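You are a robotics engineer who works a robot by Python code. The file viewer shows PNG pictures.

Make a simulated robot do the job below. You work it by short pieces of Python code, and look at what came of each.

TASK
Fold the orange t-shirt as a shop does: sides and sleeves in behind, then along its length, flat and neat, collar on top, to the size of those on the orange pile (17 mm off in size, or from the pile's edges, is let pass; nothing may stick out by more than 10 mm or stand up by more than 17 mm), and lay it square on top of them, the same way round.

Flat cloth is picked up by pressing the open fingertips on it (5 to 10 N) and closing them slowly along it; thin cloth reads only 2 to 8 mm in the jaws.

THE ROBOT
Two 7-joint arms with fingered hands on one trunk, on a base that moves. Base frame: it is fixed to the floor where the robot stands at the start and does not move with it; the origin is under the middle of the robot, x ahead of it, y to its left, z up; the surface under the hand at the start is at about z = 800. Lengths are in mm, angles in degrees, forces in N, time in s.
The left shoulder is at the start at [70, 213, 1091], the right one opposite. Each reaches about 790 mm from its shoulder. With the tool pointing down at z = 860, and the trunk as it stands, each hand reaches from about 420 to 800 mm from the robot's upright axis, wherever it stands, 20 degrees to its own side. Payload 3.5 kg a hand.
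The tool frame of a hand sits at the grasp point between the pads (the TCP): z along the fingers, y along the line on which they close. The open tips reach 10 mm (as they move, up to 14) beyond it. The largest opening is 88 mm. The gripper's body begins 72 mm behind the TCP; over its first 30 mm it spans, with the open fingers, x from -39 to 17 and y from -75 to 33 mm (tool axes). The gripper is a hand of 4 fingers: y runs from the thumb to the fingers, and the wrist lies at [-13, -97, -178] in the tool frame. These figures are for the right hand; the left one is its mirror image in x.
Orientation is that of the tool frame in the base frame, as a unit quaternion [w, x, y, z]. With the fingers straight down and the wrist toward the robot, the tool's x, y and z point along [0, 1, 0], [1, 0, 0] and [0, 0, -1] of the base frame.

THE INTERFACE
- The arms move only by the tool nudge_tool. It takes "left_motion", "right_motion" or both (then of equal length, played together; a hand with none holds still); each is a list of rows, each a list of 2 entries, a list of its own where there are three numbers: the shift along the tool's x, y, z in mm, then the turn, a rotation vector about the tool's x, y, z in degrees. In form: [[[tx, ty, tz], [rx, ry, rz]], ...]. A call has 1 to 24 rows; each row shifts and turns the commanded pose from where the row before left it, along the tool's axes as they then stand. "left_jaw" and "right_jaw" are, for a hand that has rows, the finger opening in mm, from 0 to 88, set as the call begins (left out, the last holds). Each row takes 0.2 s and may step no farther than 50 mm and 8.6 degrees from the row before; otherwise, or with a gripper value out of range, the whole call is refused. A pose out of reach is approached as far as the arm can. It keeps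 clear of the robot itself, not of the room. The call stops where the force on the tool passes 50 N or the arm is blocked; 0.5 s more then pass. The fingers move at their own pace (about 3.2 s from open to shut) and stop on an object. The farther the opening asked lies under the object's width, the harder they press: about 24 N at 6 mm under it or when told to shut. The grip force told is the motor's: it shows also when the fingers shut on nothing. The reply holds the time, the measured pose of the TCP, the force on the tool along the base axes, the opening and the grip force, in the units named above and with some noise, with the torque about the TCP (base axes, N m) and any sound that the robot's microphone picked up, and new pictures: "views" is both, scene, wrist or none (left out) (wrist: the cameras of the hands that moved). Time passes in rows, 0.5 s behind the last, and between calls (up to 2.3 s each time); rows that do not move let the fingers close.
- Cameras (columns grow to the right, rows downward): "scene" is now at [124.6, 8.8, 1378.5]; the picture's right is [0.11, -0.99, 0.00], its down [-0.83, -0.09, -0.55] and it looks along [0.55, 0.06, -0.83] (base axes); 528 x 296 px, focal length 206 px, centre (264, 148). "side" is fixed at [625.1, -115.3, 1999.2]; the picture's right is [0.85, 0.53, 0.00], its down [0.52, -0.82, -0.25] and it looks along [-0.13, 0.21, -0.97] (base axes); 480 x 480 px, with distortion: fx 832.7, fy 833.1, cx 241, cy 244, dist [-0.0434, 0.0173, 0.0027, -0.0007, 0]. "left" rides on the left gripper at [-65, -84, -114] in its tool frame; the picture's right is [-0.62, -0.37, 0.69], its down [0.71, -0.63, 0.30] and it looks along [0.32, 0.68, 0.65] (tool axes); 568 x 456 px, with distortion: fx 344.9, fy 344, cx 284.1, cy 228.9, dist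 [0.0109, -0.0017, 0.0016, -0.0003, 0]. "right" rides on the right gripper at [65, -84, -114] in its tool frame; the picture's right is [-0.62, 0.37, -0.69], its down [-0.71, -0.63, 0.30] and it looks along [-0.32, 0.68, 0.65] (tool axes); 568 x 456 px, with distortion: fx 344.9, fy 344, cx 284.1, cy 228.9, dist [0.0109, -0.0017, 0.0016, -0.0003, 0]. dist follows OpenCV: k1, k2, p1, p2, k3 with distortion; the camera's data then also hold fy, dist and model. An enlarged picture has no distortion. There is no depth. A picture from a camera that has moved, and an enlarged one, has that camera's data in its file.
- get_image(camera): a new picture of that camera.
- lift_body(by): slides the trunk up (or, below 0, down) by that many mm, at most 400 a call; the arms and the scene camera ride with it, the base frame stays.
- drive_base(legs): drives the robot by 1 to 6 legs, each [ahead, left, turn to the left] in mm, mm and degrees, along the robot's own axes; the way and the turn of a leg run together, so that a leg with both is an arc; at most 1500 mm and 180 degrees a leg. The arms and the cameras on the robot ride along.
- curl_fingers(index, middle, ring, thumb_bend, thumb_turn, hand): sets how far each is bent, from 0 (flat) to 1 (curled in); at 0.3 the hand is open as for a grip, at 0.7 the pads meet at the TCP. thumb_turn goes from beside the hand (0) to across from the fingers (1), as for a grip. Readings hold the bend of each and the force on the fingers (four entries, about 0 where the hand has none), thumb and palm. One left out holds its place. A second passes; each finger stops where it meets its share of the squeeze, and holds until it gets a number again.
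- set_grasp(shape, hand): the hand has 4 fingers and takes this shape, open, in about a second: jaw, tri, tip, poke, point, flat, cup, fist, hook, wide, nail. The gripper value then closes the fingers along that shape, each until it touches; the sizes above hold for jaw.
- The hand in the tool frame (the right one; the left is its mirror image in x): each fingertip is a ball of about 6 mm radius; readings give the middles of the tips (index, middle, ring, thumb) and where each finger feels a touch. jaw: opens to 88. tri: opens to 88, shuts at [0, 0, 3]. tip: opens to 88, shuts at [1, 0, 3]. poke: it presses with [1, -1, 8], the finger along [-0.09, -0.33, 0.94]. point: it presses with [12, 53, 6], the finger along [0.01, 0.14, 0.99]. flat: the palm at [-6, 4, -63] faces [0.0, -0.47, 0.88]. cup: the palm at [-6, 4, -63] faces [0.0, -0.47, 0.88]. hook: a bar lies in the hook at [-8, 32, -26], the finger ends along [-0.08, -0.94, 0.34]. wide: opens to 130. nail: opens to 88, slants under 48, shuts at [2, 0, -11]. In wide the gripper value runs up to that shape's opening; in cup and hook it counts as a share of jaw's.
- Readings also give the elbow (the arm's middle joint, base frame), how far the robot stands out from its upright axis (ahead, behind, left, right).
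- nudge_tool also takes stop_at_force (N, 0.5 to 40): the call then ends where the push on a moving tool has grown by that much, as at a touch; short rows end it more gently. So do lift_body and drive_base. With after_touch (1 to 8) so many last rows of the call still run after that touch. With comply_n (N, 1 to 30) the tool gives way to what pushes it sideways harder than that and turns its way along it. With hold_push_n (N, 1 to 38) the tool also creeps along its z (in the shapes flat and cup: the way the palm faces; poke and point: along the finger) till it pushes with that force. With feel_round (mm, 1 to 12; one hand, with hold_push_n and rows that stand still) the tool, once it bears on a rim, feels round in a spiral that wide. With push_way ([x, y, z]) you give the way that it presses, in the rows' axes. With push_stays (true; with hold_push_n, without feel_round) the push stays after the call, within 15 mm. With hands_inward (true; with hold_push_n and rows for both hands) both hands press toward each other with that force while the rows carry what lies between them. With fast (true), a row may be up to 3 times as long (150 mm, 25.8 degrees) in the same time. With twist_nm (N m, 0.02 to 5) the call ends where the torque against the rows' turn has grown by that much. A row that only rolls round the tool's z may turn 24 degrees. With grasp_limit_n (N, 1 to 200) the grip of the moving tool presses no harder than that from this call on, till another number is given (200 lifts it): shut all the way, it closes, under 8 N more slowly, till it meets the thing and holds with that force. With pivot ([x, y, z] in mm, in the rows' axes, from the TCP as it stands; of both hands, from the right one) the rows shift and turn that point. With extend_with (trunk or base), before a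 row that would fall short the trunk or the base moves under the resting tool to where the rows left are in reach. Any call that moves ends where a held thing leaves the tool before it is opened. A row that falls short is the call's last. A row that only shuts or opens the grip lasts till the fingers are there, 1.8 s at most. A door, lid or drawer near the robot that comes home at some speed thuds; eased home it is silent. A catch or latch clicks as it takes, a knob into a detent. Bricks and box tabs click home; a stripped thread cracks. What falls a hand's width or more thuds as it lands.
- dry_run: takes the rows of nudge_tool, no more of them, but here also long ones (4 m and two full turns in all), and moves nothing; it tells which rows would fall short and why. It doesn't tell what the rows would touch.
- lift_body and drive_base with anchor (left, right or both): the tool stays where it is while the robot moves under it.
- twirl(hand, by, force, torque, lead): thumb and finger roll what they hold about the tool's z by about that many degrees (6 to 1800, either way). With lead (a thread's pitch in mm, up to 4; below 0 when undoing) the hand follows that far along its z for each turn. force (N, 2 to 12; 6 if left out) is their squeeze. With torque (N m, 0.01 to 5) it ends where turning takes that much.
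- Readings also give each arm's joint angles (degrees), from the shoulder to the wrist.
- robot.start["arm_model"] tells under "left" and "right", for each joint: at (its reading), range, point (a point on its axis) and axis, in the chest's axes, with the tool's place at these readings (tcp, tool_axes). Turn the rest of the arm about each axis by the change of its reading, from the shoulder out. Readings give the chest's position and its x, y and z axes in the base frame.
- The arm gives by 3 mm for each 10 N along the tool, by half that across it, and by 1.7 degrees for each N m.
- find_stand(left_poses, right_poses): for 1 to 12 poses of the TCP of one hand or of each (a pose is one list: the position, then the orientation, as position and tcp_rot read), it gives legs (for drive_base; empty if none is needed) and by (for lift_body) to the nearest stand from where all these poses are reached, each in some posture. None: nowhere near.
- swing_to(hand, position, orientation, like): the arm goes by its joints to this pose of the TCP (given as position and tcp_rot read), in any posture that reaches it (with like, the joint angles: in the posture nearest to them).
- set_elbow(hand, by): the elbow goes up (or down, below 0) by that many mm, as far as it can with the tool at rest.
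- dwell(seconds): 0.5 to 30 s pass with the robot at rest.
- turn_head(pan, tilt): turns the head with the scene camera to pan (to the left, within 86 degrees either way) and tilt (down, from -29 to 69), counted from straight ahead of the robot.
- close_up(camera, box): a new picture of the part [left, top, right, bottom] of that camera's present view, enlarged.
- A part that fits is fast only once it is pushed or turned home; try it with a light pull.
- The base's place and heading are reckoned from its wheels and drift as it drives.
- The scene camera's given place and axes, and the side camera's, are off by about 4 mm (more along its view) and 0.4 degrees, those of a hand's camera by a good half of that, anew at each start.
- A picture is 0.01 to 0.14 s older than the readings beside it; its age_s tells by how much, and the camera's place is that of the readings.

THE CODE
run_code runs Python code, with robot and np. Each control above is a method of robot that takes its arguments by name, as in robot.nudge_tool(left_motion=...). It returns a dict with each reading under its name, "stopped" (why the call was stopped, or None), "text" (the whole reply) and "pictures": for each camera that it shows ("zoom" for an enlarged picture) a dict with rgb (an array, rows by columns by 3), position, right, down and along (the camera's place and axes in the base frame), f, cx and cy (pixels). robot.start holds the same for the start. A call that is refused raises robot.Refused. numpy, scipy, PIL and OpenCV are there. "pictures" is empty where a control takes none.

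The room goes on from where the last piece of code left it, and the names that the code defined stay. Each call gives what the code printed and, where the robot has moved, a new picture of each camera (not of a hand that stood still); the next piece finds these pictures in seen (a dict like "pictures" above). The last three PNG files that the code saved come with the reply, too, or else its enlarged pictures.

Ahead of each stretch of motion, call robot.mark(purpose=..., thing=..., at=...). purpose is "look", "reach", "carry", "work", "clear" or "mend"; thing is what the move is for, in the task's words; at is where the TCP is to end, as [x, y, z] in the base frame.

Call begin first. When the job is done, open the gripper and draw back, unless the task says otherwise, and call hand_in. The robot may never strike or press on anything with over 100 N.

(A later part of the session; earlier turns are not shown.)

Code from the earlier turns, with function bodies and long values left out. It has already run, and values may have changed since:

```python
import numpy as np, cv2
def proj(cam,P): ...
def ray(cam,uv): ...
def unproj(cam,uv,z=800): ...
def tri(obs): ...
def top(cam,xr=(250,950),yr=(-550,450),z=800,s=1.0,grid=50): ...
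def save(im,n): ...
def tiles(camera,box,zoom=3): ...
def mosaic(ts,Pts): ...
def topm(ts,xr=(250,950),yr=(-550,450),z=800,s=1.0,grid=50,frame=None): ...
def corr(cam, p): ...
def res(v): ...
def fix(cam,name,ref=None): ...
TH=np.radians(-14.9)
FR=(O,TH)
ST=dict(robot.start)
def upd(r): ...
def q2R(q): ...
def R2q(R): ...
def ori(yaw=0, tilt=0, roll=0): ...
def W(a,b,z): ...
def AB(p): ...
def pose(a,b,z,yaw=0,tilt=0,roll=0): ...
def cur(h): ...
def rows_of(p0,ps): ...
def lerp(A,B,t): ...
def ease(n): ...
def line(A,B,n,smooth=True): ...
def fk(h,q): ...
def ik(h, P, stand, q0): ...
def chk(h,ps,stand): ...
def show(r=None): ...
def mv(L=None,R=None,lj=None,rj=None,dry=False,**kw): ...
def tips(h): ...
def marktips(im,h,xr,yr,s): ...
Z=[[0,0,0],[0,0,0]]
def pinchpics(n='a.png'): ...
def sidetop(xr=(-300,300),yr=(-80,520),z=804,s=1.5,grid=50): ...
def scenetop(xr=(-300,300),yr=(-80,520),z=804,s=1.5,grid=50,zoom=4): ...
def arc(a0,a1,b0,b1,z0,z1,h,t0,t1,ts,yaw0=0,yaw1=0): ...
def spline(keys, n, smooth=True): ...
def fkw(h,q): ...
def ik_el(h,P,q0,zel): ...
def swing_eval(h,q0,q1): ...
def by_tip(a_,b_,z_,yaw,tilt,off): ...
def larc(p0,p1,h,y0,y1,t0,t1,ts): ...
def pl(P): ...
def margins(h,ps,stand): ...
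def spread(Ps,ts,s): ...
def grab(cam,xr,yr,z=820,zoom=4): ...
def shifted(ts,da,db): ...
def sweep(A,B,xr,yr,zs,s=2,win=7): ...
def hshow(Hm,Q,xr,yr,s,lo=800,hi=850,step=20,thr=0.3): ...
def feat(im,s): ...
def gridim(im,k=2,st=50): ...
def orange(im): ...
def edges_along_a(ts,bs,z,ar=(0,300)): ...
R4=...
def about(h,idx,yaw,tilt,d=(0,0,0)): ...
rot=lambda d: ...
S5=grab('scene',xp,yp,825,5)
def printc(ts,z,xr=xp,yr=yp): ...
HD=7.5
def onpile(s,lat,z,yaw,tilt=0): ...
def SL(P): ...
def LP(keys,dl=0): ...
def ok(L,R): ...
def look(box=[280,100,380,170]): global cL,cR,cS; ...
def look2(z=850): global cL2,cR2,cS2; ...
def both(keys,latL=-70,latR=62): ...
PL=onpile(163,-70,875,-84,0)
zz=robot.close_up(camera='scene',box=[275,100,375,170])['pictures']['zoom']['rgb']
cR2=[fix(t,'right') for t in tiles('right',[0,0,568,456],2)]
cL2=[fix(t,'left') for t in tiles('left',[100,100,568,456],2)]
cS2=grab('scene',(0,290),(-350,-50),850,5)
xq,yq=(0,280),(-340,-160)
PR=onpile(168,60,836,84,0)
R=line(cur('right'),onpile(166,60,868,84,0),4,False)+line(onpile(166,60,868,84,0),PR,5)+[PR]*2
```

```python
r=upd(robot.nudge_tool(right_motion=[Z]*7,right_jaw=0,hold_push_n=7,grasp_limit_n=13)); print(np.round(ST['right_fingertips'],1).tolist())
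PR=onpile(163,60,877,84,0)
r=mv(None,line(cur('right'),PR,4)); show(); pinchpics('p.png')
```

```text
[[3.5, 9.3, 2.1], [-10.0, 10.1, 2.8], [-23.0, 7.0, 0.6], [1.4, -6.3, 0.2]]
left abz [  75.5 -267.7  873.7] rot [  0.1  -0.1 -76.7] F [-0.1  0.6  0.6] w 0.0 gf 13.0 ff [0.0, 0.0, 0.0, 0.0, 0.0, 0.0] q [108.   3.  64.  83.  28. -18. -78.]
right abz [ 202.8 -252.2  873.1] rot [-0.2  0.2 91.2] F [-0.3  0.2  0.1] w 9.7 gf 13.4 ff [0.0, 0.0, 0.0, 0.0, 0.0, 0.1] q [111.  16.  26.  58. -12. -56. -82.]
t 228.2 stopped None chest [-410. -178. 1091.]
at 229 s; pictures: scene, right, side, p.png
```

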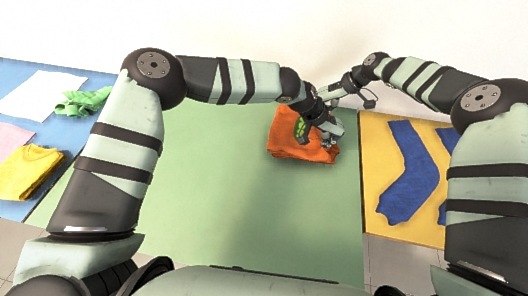

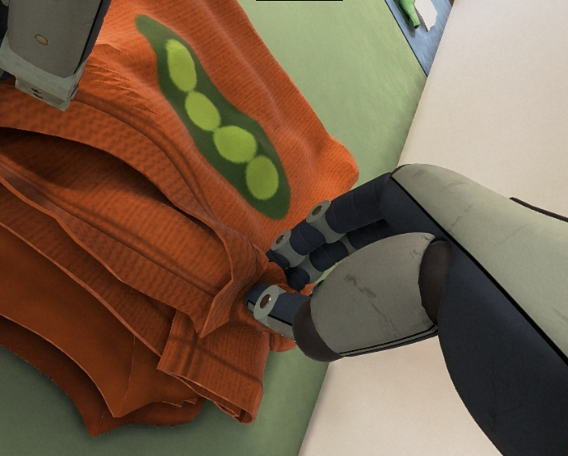

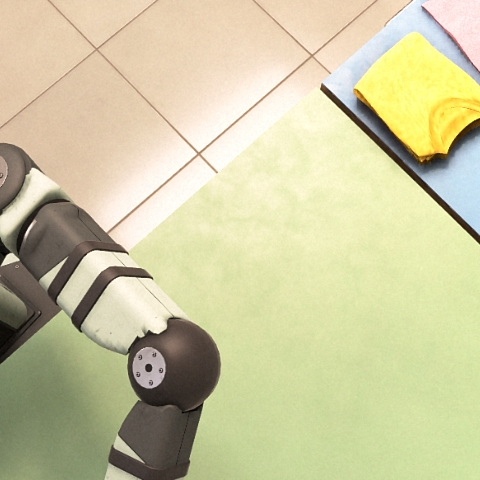

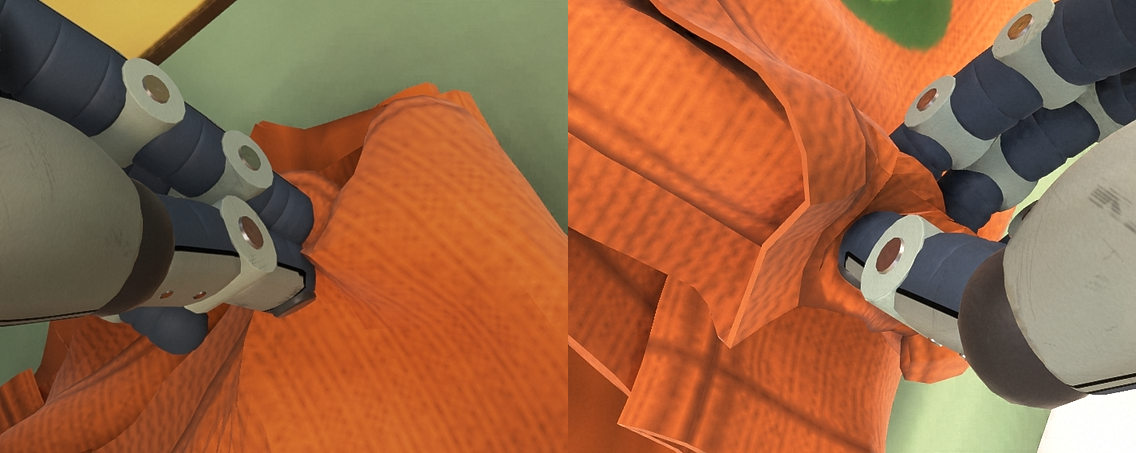

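```python
L,R=both([(142,935,0),(92,990,2),(35,1016,5),(-5,1022,6)],-70,60)
L=spline([cur('left')]+L,13); R=spline([cur('right')]+R,13)
if ok(L,R):
    robot.mark(purpose='mend',thing='orange t-shirt (open the length fold)',at=L[-1][0].round().tolist())
    r=mv(L,R); show()
    zz=robot.close_up(camera='scene',box=[245,70,365,170])['pictures']['zoom']['rgb']; save(cv2.resize(zz,None,fx=2,fy=2,interpolation=cv2.INTER_CUBIC),'z.png')
```

```text
left abz [  52.1 -100.8 1021.3] rot [ -3.9  -4.8 -76.3] F [ 0.3 -0.3  0.5] w 0.0 gf 13.4 ff [0.0, 0.0, 0.0, 0.1, 0.0, 0.1] q [128.  36.  66. 102.  33. -34. -82.]
right abz [ 182.   -82.8 1021.9] rot [-4.9  4.9 91.3] F [-0.2 -0.1 -0.2] w 9.5 gf 13.1 ff [0.1, 0.1, 0.1, 0.0, 0.0, 0.0] q [118.  -8.  35.  37.  -3. -71. -63.]
t 232.2 stopped None chest [-410.6 -176.4 1091.6]
at 233 s; pictures: scene, right, left, side, z.png
```

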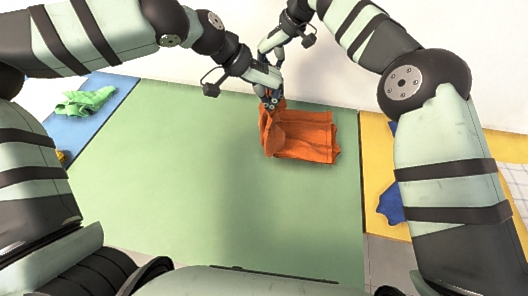

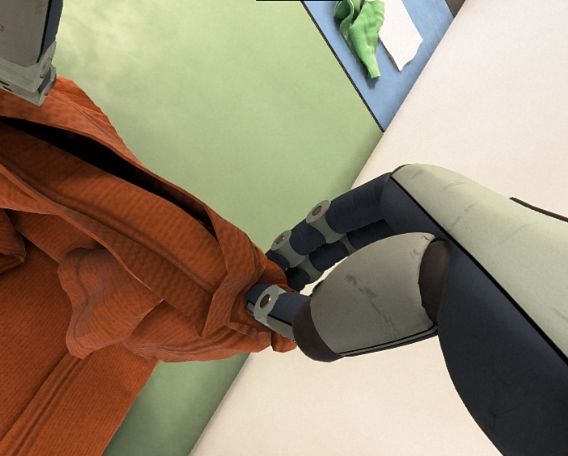

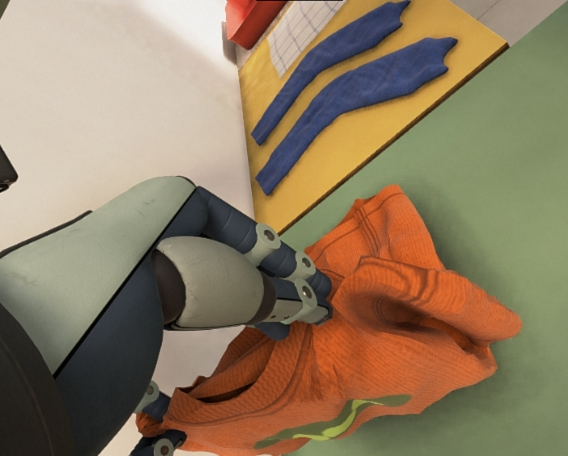

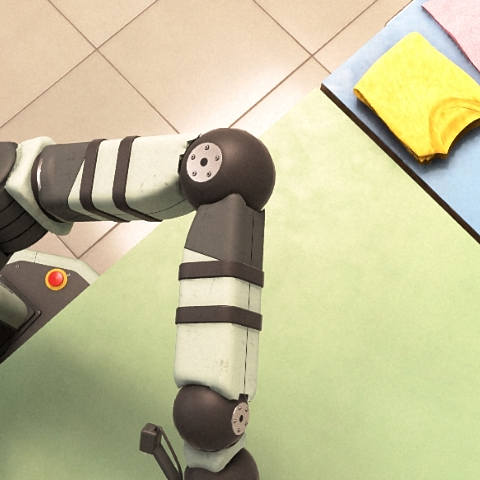

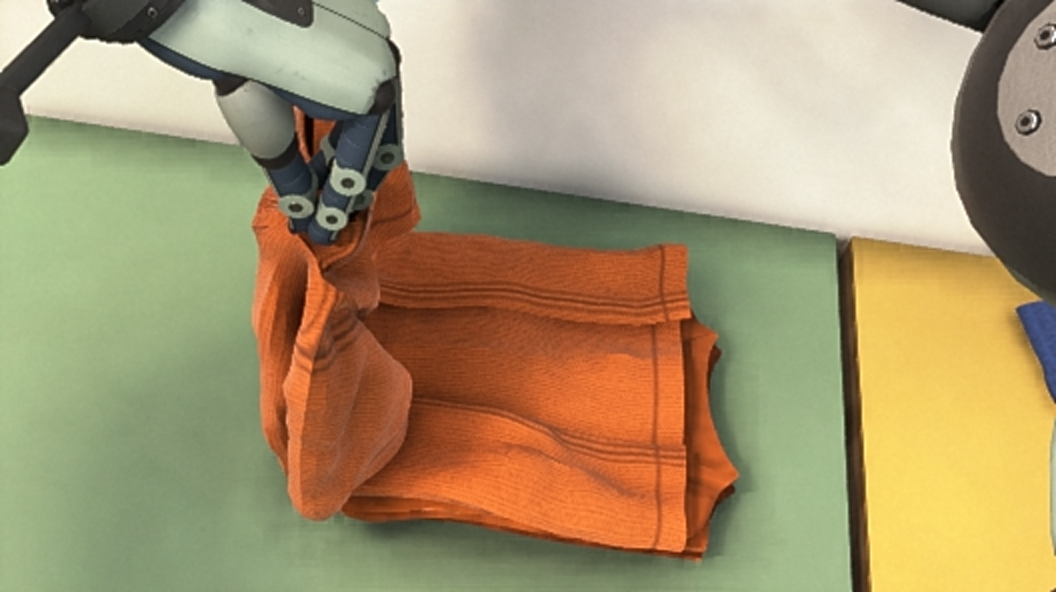

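```python
H_S=grab('scene',(0,290),(-350,-50),840,5)
H_L=[fix(t,'left') for t in tiles('left',[250,150,568,456],3)]
H_R=[fix(t,'right') for t in tiles('right',[0,150,320,456],3)]
xq,yq=(0,280),(-340,-60)
save(np.hstack([topm(c,xq,yq,z,2.2,20,FR) for c,z in ((H_S,838),(H_L,838),(H_R,838))]),'b.png')
bs=np.arange(-130,-300,-20)
print(bs)
for z in (832,840):
    for nm,c in (('S',H_S),('R',H_R),('L',H_L)):
        e=edges_along_a(c,bs,z,(0,290)); print(z,nm,'far ',np.round(e[:,0]).tolist(),'near',np.round(e[:,1]).tolist())
e=edges_along_a(S5,bs,828,(0,290)); print('pile far ',np.round(e[:,0]).tolist(),'near',np.round(e[:,1]).tolist())
e=edges_along_a(R4,bs+5.5,828,(0,290)); print('pile R4 far ',np.round(e[:,0]-1).tolist(),'near',np.round(e[:,1]-1).tolist())
```

```text
[-130 -150 -170 -190 -210 -230 -250 -270 -290]
832 S far  [235.0, 238.0, 240.0, 240.0, 240.0, 241.0, 244.0, 252.0, 220.0] near [27.0, 31.0, 35.0, 36.0, 35.0, 34.0, 35.0, 36.0, 37.0]
832 R far  [234.0, 236.0, 228.0, 188.0, nan, nan, nan, nan, nan] near [114.0, 136.0, 158.0, 181.0, nan, nan, nan, nan, nan]
832 L far  [290.0, 290.0, 290.0, 290.0, 290.0, 164.0, 171.0, 181.0, 189.0] near [14.0, 23.0, 32.0, 41.0, 40.0, 38.0, 38.0, 40.0, 42.0]
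840 S far  [227.0, 230.0, 232.0, 232.0, 232.0, 234.0, 236.0, 244.0, 201.0] near [22.0, 26.0, 30.0, 31.0, 30.0, 30.0, 30.0, 32.0, 32.0]
840 R far  [230.0, 233.0, 224.0, 185.0, nan, nan, nan, nan, nan] near [113.0, 135.0, 158.0, 180.0, nan, nan, nan, nan, nan]
840 L far  [290.0, 290.0, 290.0, 290.0, 290.0, 158.0, 169.0, 177.0, 186.0] near [14.0, 23.0, 33.0, 40.0, 37.0, 36.0, 37.0, 39.0, 42.0]
pile far  [215.0, 219.0, 224.0, 228.0, 231.0, 234.0, 237.0, 239.0, 229.0] near [32.0, 34.0, 37.0, 38.0, 37.0, 37.0, 37.0, 38.0, 0.0]
pile R4 far  [214.0, 218.0, 222.0, 227.0, 230.0, 232.0, 236.0, 168.0, 171.0] near [52.0, 38.0, 42.0, 42.0, 44.0, 46.0, 49.0, 52.0, 55.0]
at 233 s; pictures: b.png
```

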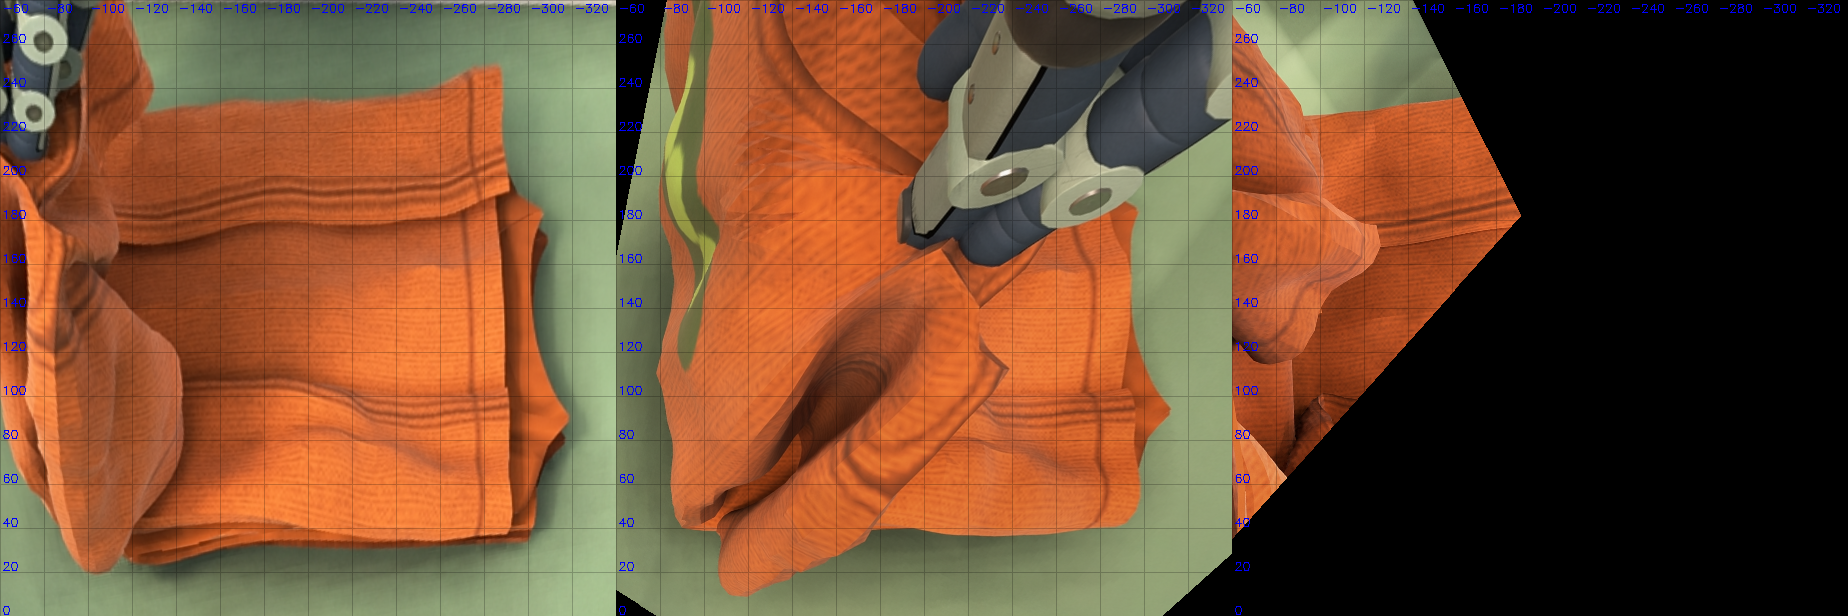

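```python
def leg_to(ca,cb,yaw1):
    x,y,hd=ST['robot x, y, heading']; ab=AB(np.array([x,y,0]))[:2]
    ch=AB(ST['chest position'])[:2]; yaw0=hd-np.degrees(TH)
    offc=rot(-yaw0)@(ch-ab); tb=np.array([ca,cb],float)-rot(yaw1)@offc
    v=rot(-(yaw0+yaw1)/2)@(tb-ab); return [round(float(v[0]),1),round(float(v[1]),1),round(float(yaw1-yaw0),1)]
st=(-411,70,5.1,1091)
print(margins('left',[cur('left')],st),margins('right',[cur('right')],st))
lg=leg_to(-411,70,5.1); print(lg)
robot.mark(purpose='mend',thing='orange t-shirt (open the length fold)',at=cur('left')[0].round().tolist())
r=upd(robot.drive_base(legs=[lg],anchor='both')); show(); print(r['text'][:300])
```

```text
['0/j2:-5/el75'] ['0/j2:20/el61']
[21.6, 245.5, -0.0]
left abz [  52.3  -99.9 1021.6] rot [ -3.9  -4.9 -76.5] F [-0.2 -0.1  0.4] w 0.0 gf 13.3 ff [0.0, 0.0, 0.0, 0.1, 0.0, 0.1] q [122.  -5.  75.  76.  32. -26. -66.]
right abz [ 181.9  -83.3 1021.8] rot [-4.7  5.  91.2] F [-0.   0.1 -0.2] w 9.5 gf 13.3 ff [0.1, 0.1, 0.0, 0.0, 0.0, 0.0] q [132.  21.  17.  62. -14. -72. -77.]
t 238.6 stopped None chest [-409.9   71.9 1090.6]
time: 238.6
left_position: [606.5, -262.7, 1021.6]
left_tcp_rot: [0.051, 0.999, -0.013, -0.001]
left_contact_force: [-0.2, 0.0, 0.4]
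left_ft_torque: [0.04, -0.04, 0.02]
left_gripper_width: 0.0
left_gripper_force: 13.3
left_shape: jaw
left_bend: [0.71, 0.7, 0.72, 0.32, 1.0]
left_finger forces: [0.0,
at 239 s; pictures: scene, side
```

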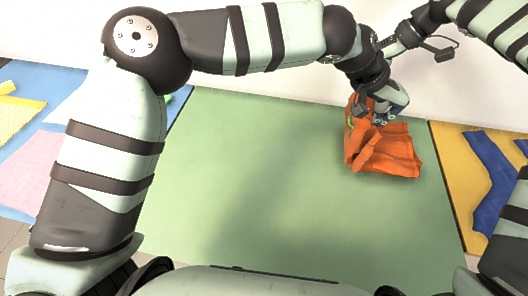

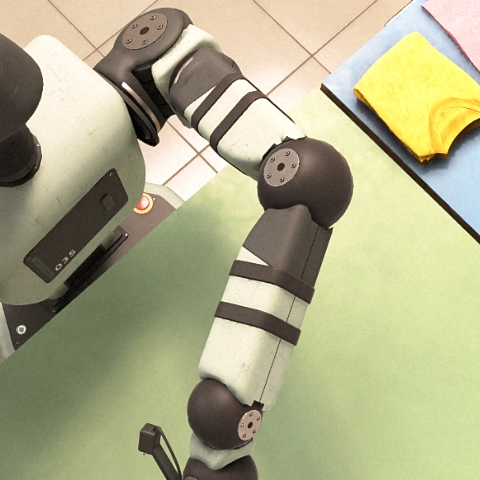

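```python
zz=robot.close_up(camera='scene',box=[325,85,435,190])['pictures']['zoom']['rgb']; save(cv2.resize(zz,None,fx=2,fy=2,interpolation=cv2.INTER_CUBIC),'z.png')
H_S2=grab('scene',(0,290),(-350,-50),840,5)
xq,yq=(0,280),(-340,-60)
save(np.hstack([topm(c,xq,yq,z,2.2,20,FR) for c,z in ((H_S,834),(H_S2,834))]),'b.png')
```

```text
at 239 s; pictures: z.png, b.png
```

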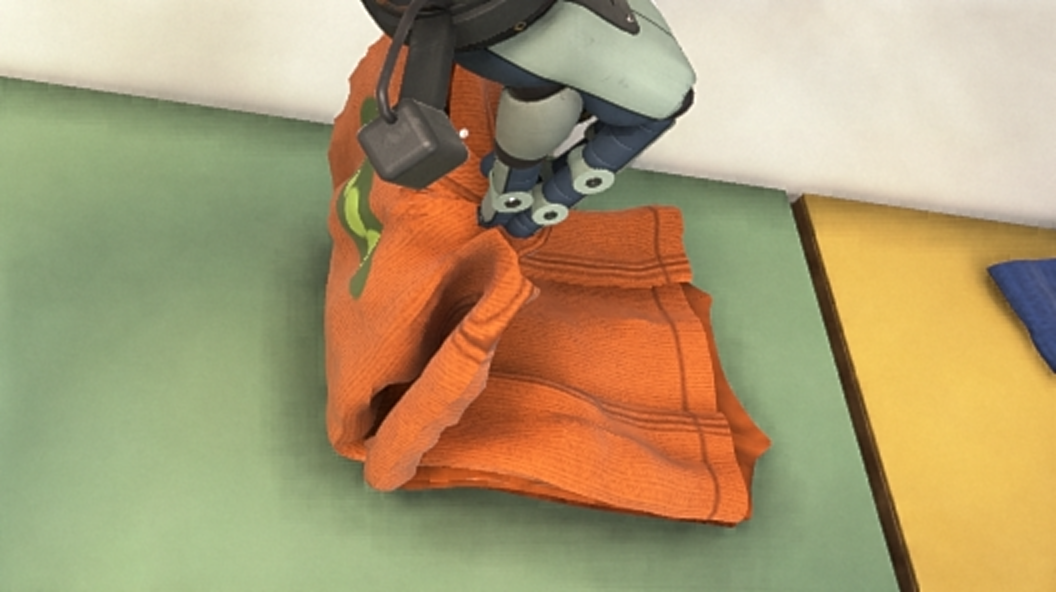

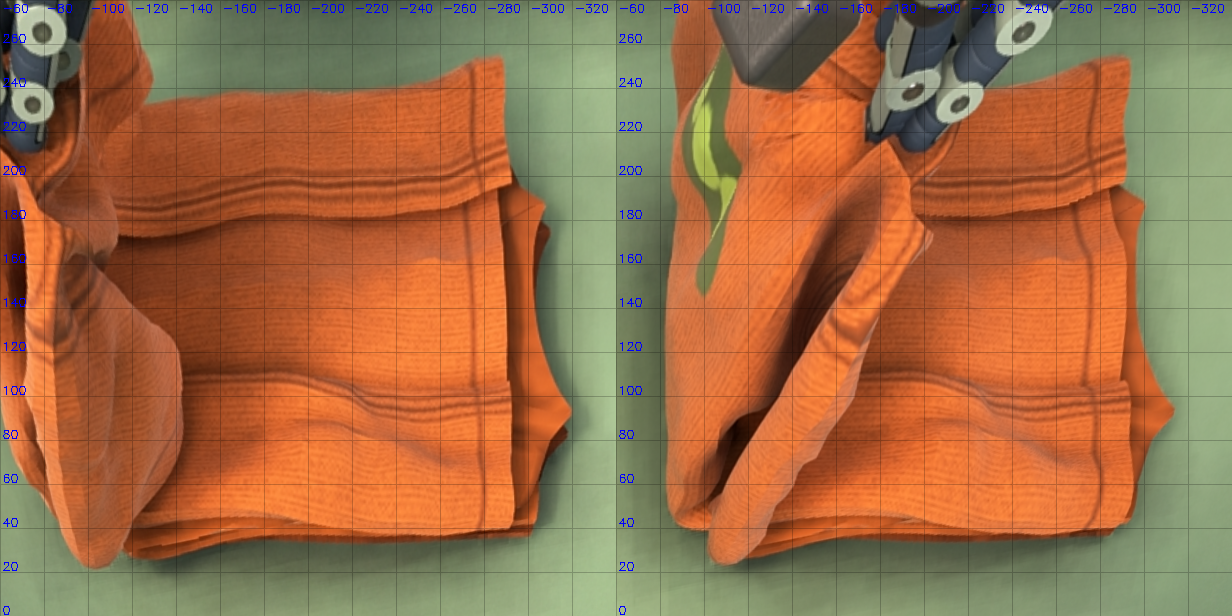

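```python
Fc=np.array([122.5,-92.5])
ks=[(-65,1008,10),(-125,958,15),(-172,885,20),(-196,822,22)]
L=[onpile(s,-70,z,-84,t) for s,z,t in ks]; R=[onpile(s,60,z+2,84,-t) for s,z,t in ks]
L=spline([cur('left')]+L,15); R=spline([cur('right')]+R,15)
if ok(L,R):
    robot.mark(purpose='mend',thing='orange t-shirt (lay the upper half open)',at=L[-1][0].round().tolist())
    r=mv(L,R); show()
    zz=robot.close_up(camera='scene',box=[240,90,430,195])['pictures']['zoom']['rgb']; save(cv2.resize(zz,None,fx=2,fy=2,interpolation=cv2.INTER_CUBIC),'z.png'); pinchpics('p.png')
```

```text
left abz [ 27.3  94.9 821.5] rot [-14.6 -18.7 -75.5] F [-0.   0.4  1.1] w 0.0 gf 13.2 ff [0.0, 0.0, 0.1, 0.0, 0.1, 0.1] q [  95.   38.   59.  109.    5.   -8. -101.]
right abz [156.8 111.4 823.6] rot [-17.5  17.2  90. ] F [ 0.  -0.5  0. ] w 7.8 gf 12.8 ff [0.0, 0.1, 0.1, 0.1, 0.0, 0.0] q [112. -12.  17.  58.  -4. -48. -66.]
t 242.9 stopped None chest [-409.6   74.3 1090.1]
at 244 s; pictures: scene, right, left, side, z.png, p.png
```

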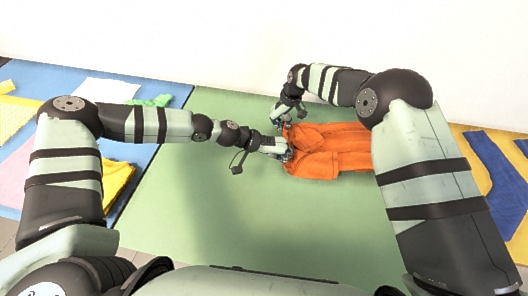

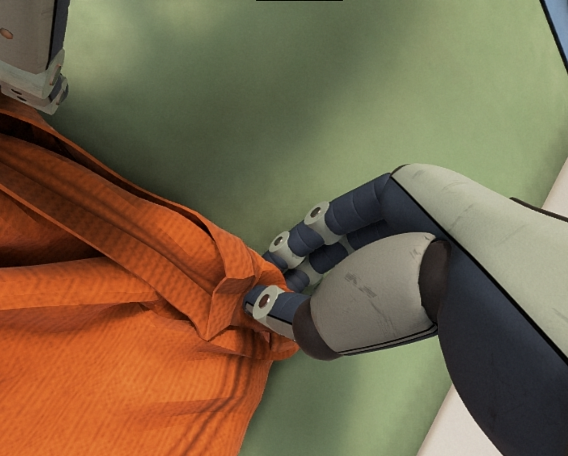

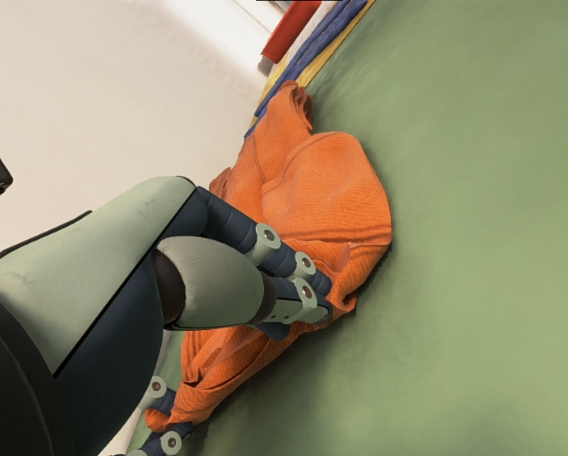

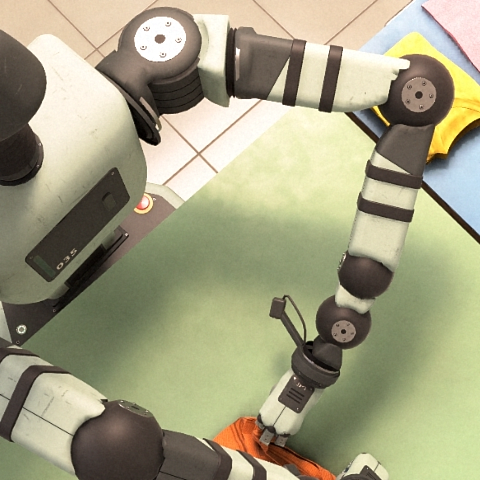

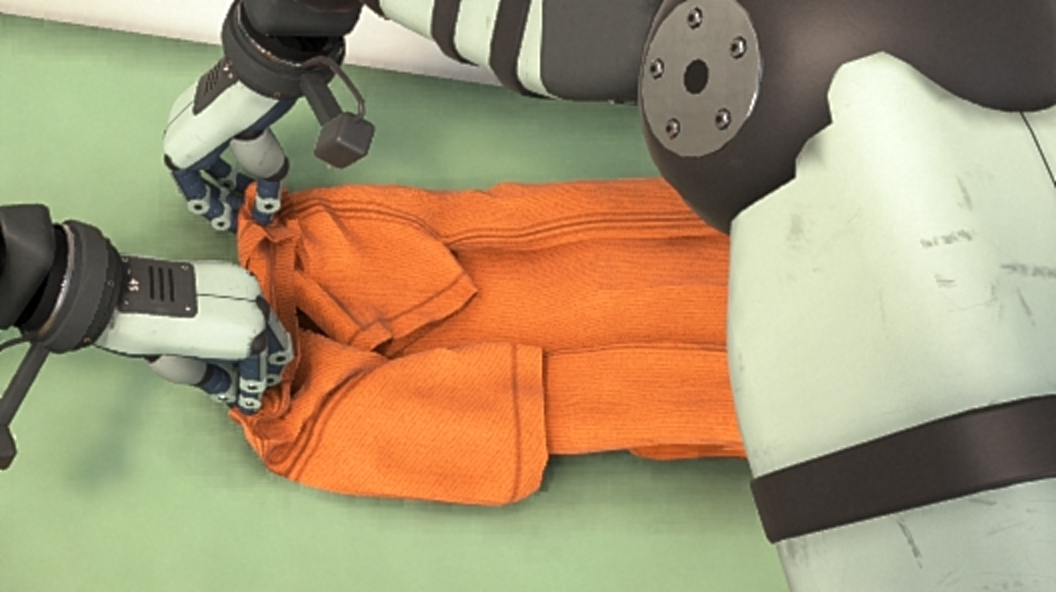

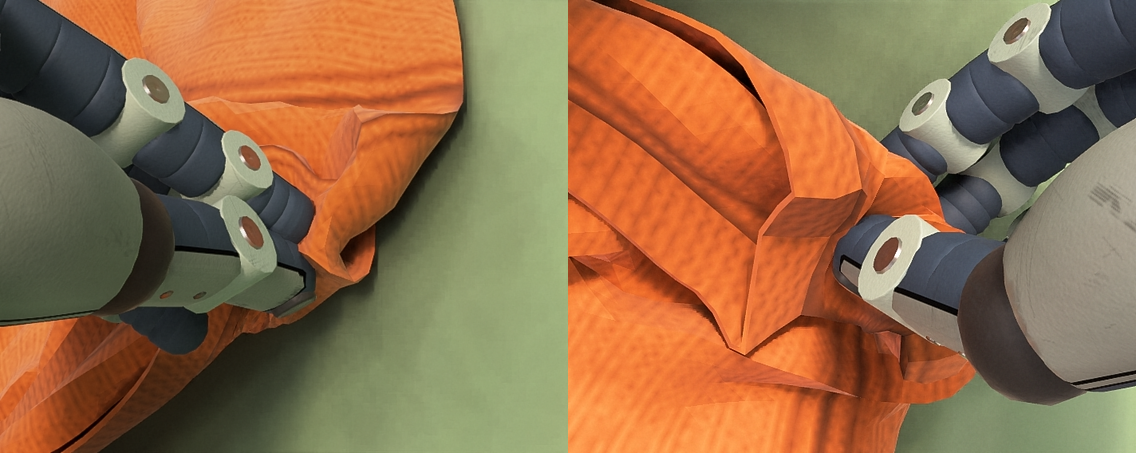

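```python
def pframe():
    o=W(Fc[0],Fc[1],0)[:2]; return (o,TH+np.radians(HD))   # x=lat, y=-s
def ptop(ts,z,lat=(-160,150),s=(-270,230),k=2,grid=20):
    im=topm(ts,lat,(-s[1],-s[0]),z,k,0,pframe()); ov=im.copy()
    for x in range(int(np.ceil(lat[0]/grid))*grid,lat[1]+1,grid):
        r_=int((lat[1]-x)*k); cv2.line(ov,(0,r_),(im.shape[1],r_),(0,0,0),1)
    for y in range(int(np.ceil(s[0]/grid))*grid,s[1]+1,grid):
        c_=int((y-s[0])*k); cv2.line(ov,(c_,0),(c_,im.shape[0]),(0,0,0),1)
    im=cv2.addWeighted(im,0.8,ov,0.2,0)
    for x in range(int(np.ceil(lat[0]/grid))*grid,lat[1]+1,grid): cv2.putText(im,str(x),(2,int((lat[1]-x)*k)-2),0,0.4,(0,0,255),1)
    for y in range(int(np.ceil(s[0]/grid))*grid,s[1]+1,grid*2): cv2.putText(im,str(y),(int((y-s[0])*k)+2,12),0,0.4,(0,0,255),1)
    return im
O_S=grab('scene',(-60,290),(-340,190),815,5)
O_L=[fix(t,'left') for t in tiles('left',[150,50,450,456],3)]
save(ptop(O_S,815,k=3),'a.png'); save(ptop(O_L,815,k=2.5),'b.png')
```

```text
at 248 s; pictures: a.png, b.png
```

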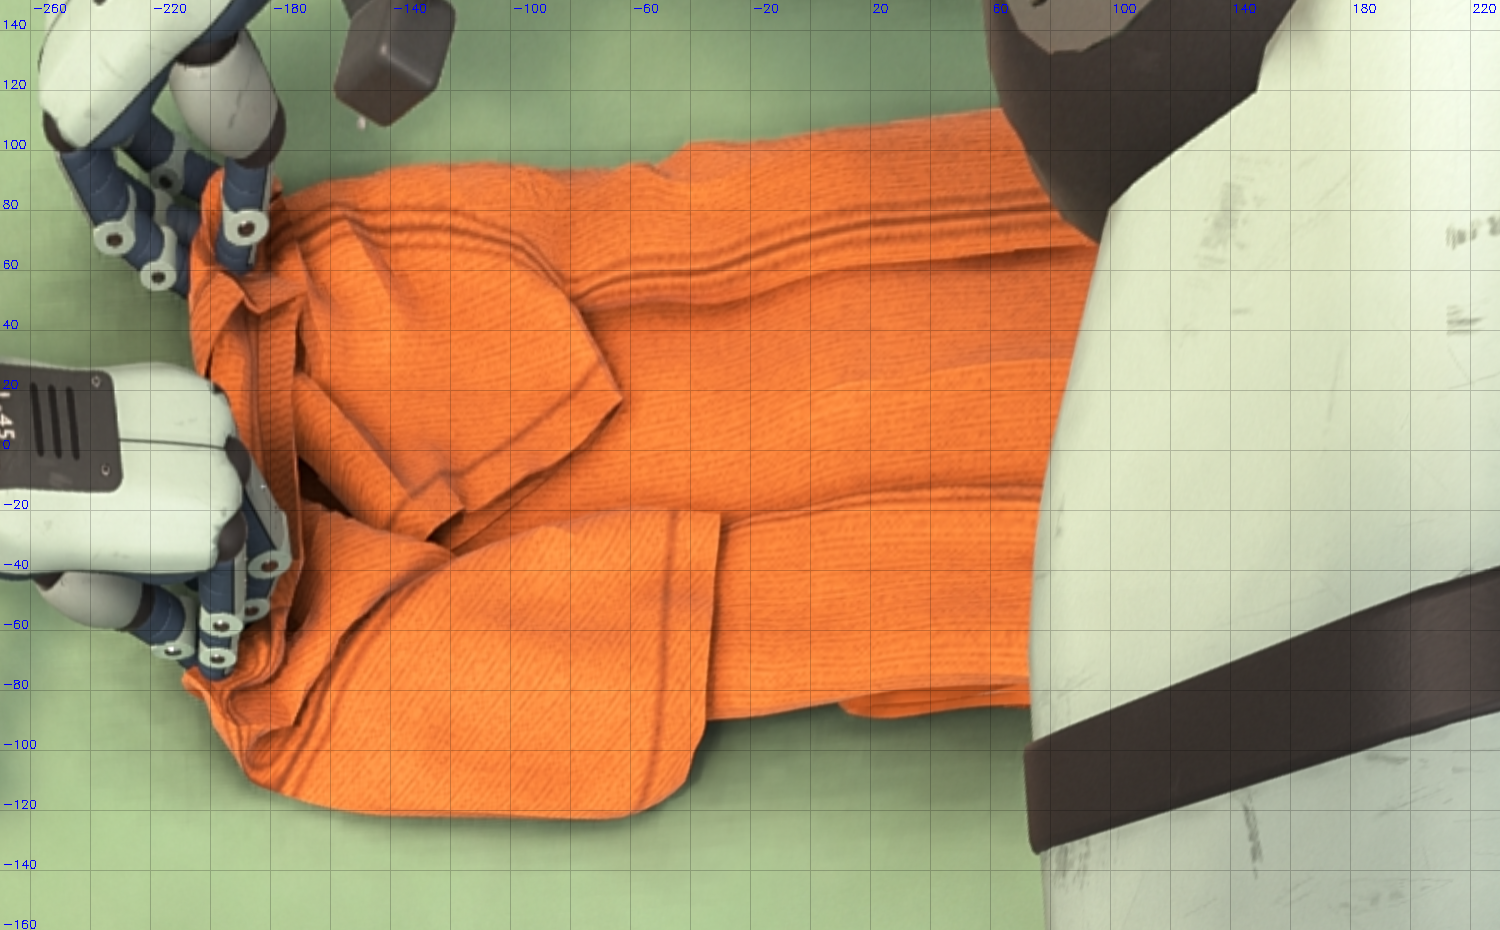

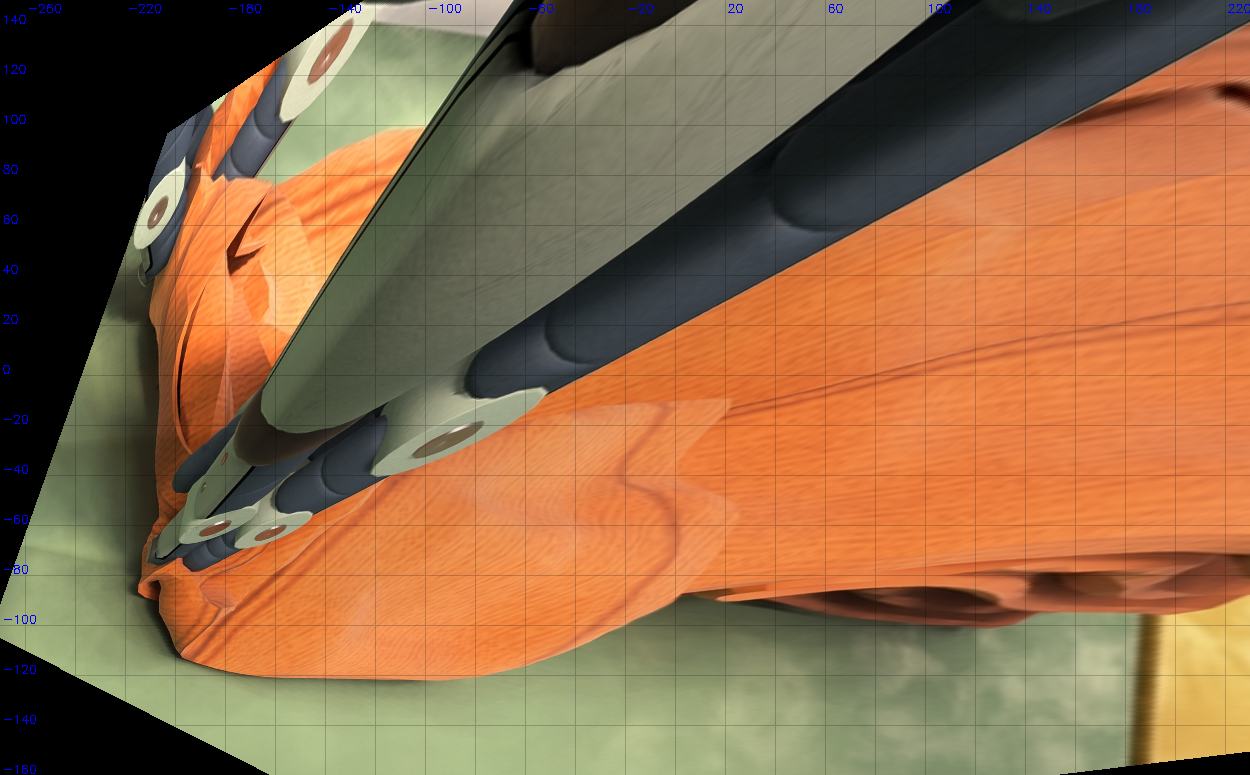

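```python
A=onpile(-203,-70,819,-84,24); B=onpile(-203,60,821,84,-22)
L=line(cur('left'),A,3)+[A]*3; R=line(cur('right'),B,3)+[B]*3
L2=spline([A,onpile(-214,-70,850,-84,20),onpile(-235,-60,900,-84,8)],16)
R2=spline([B,onpile(-210,60,855,84,-18),onpile(-150,50,915,70,-8),onpile(0,20,935,35,0),onpile(130,0,925,0,0)],16)
if ok(L+L2,R+R2):
    robot.mark(purpose='clear',thing='orange t-shirt',at=R2[-1][0].round().tolist())
    r=mv(L+L2,R+R2,lj=32,rj=40); show()
    O_S=grab('scene',(-60,290),(-340,190),815,5)
    O_L=[fix(t,'left') for t in tiles('left',[150,50,568,456],2)]
    O_R=[fix(t,'right') for t in tiles('right',[0,50,568,456],2)]
    save(ptop(O_S,815,k=3),'a.png'); save(np.hstack([ptop(O_L,815,s=(-270,0),k=2.5),ptop(O_R,836,s=(-40,230),k=2.5)]),'b.png')
```

```text
left abz [ 32.6 132.6 899.9] rot [ -5.5  -6.7 -76.2] F [-0.2  0.4  0.6] w 30.6 gf 0.0 ff [0.0, 0.1, 0.0, 0.0, 0.0, 0.0] q [115.  37.  60. 111.  23. -16. -88.]
right abz [ 141.9 -220.5  925.4] rot [-0.  -0.3  7.7] F [ 0.1  0.2 -0.1] w 40.1 gf 0.1 ff [0.0, 0.1, 0.0, 0.0, 0.0, 0.0] q [153.  35.   0. 110.  13.  -3. -35.]
t 253.6 stopped None chest [-410.    72.8 1090.2]
at 254 s; pictures: scene, right, left, side, a.png, b.png
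```

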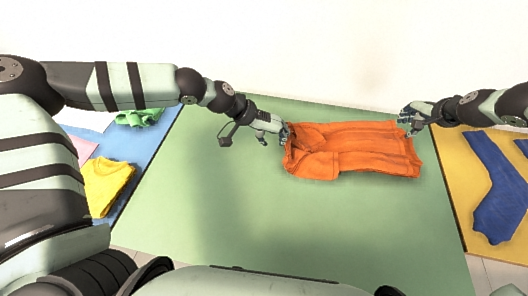

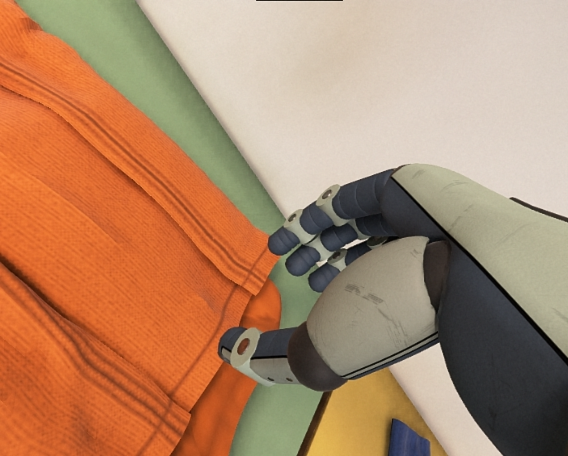

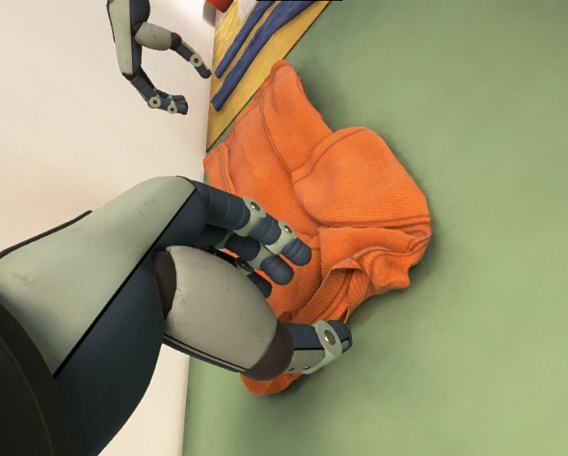

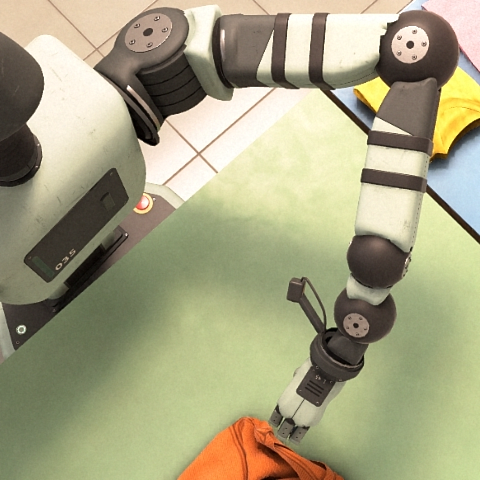

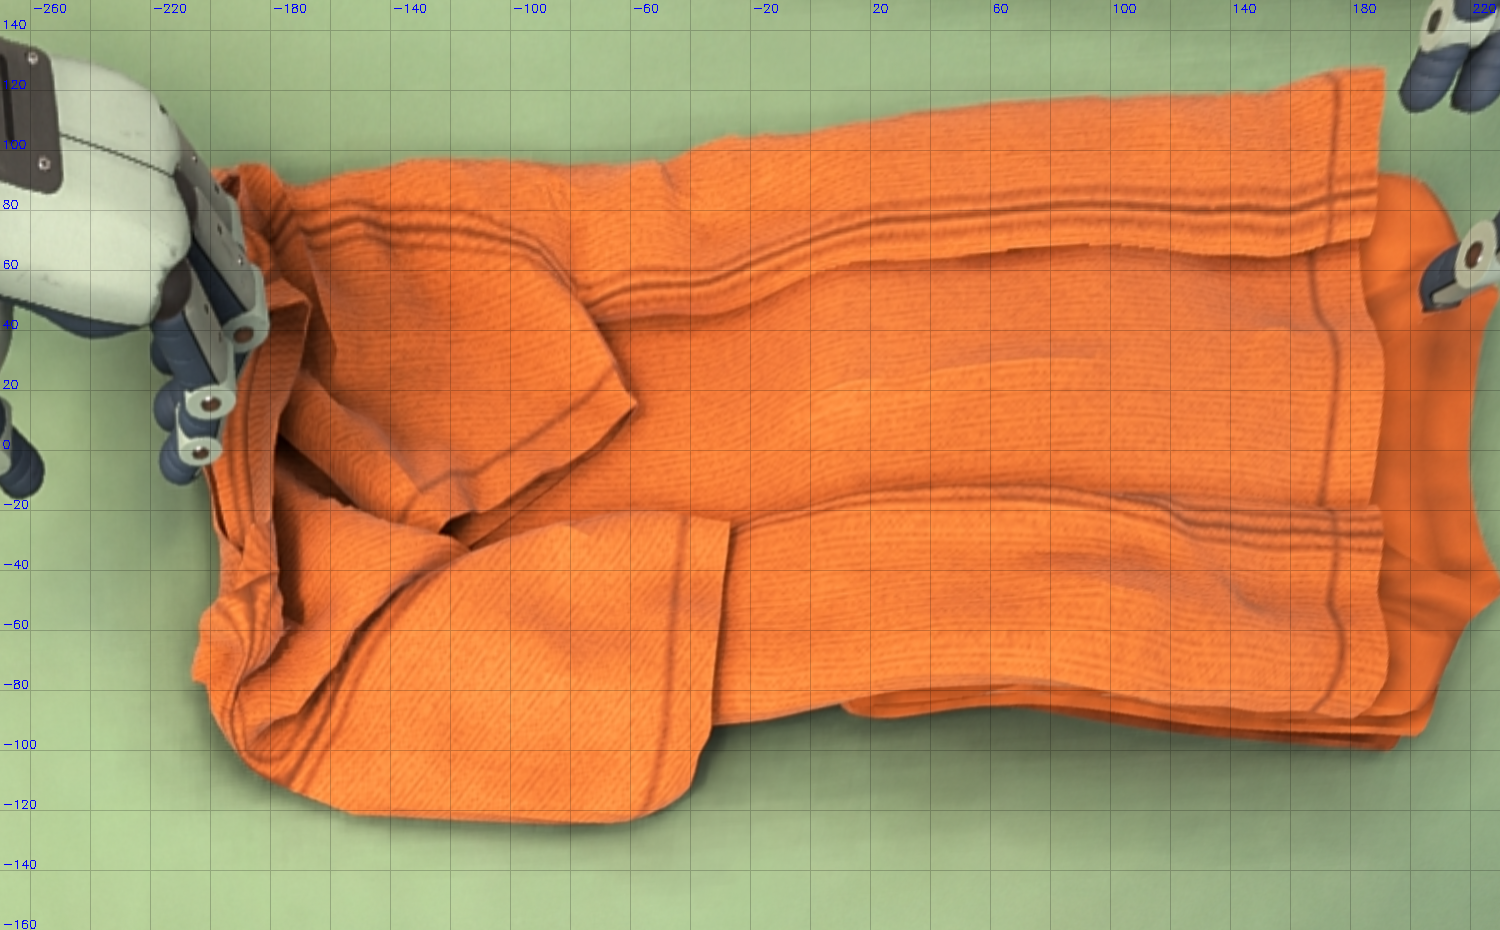

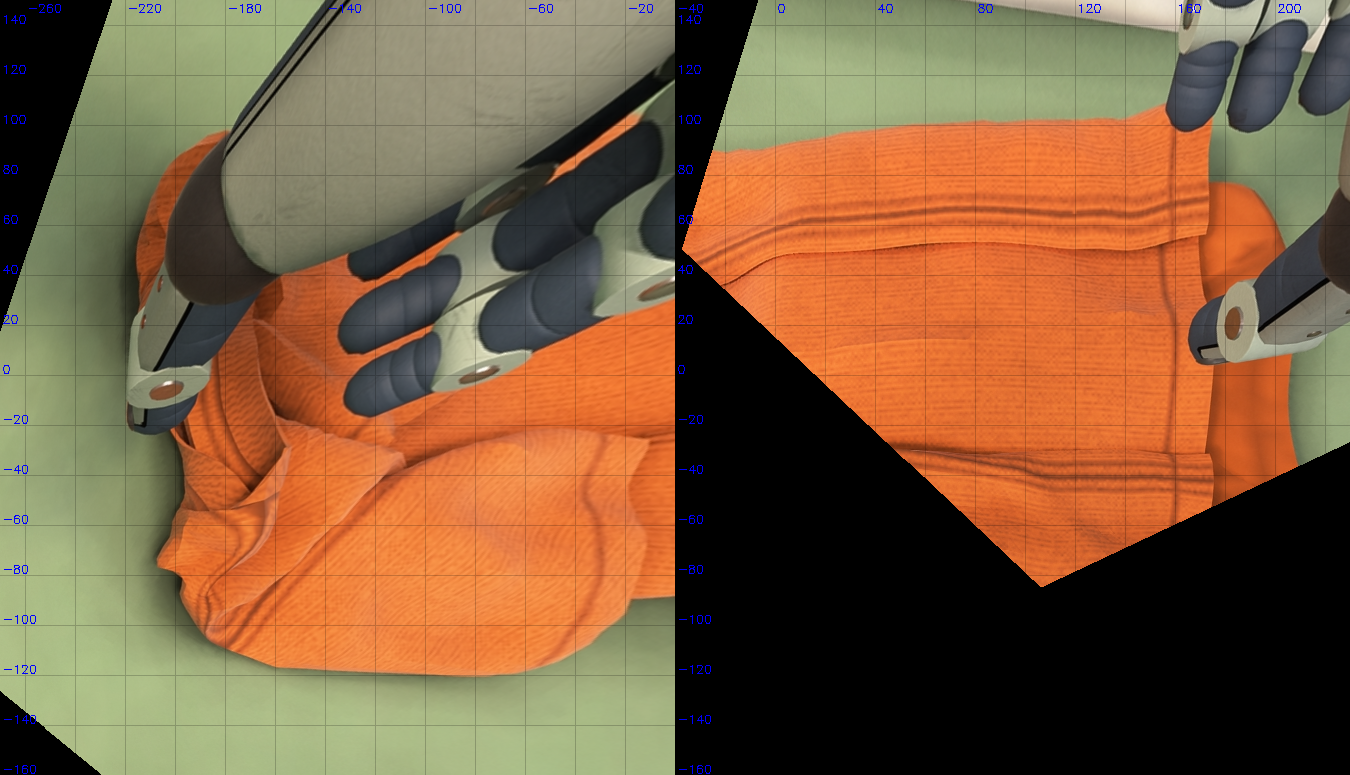

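```python
a=robot.close_up(camera='left',box=[230,160,450,400])['pictures']['zoom']['rgb']; save(cv2.resize(a,None,fx=2,fy=2,interpolation=cv2.INTER_CUBIC),'a.png')
zz=robot.close_up(camera='scene',box=[270,115,345,185])['pictures']['zoom']['rgb']; save(cv2.resize(zz,None,fx=2,fy=2,interpolation=cv2.INTER_CUBIC),'z.png')
def pedges(ts,ss,z,lr=(-150,150)):
    out=[]
    for s_ in ss:
        im=topm(ts,lr,(-s_-2,-s_+2),z,4,0,pframe()); o=orange(im).mean(1); aa=lr[1]-np.arange(len(o))/4
        m=np.where(o>0.16)[0]; out.append((aa[m[0]],aa[m[-1]]) if len(m) else (np.nan,np.nan))
    return np.array(out)
ss=np.arange(-20,180,20); print(ss)
for z in (832,838,844):
    for nm,c in (('S',O_S),('R',O_R)):
        e=pedges(c,ss,z); print(z,nm,'far ',np.round(e[:,0]).tolist(),'near',np.round(e[:,1]).tolist() if nm=='S' else '')
save(np.hstack([ptop(O_S,836,s=(-40,230),k=2.5),ptop(shifted(S5,0,4.5),828,s=(-40,230),k=2.5)]),'b.png')
```

```text
[-20   0  20  40  60  80 100 120 140 160]
832 S far  [90.0, 92.0, 96.0, 99.0, 101.0, 102.0, 102.0, 103.0, 104.0, 110.0] near [-99.0, -94.0, -98.0, -96.0, -95.0, -98.0, -101.0, -104.0, -106.0, -107.0]
832 R far  [93.0, 95.0, 99.0, 102.0, 104.0, 105.0, 106.0, 106.0, 106.0, 106.0] near 
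838 S far  [85.0, 88.0, 91.0, 94.0, 96.0, 97.0, 98.0, 98.0, 100.0, 106.0] near [-102.0, -98.0, -102.0, -98.0, -98.0, -102.0, -105.0, -107.0, -109.0, -111.0]
838 R far  [88.0, 90.0, 93.0, 96.0, 98.0, 100.0, 100.0, 100.0, 101.0, 98.0] near 
844 S far  [80.0, 83.0, 86.0, 89.0, 90.0, 91.0, 92.0, 92.0, 96.0, 100.0] near [-104.0, -103.0, -104.0, -102.0, -102.0, -106.0, -108.0, -111.0, -112.0, -114.0]
844 R far  [83.0, 84.0, 88.0, 91.0, 93.0, 94.0, 94.0, 95.0, 96.0, 91.0] near
at 254 s; pictures: a.png, z.png, b.png
```

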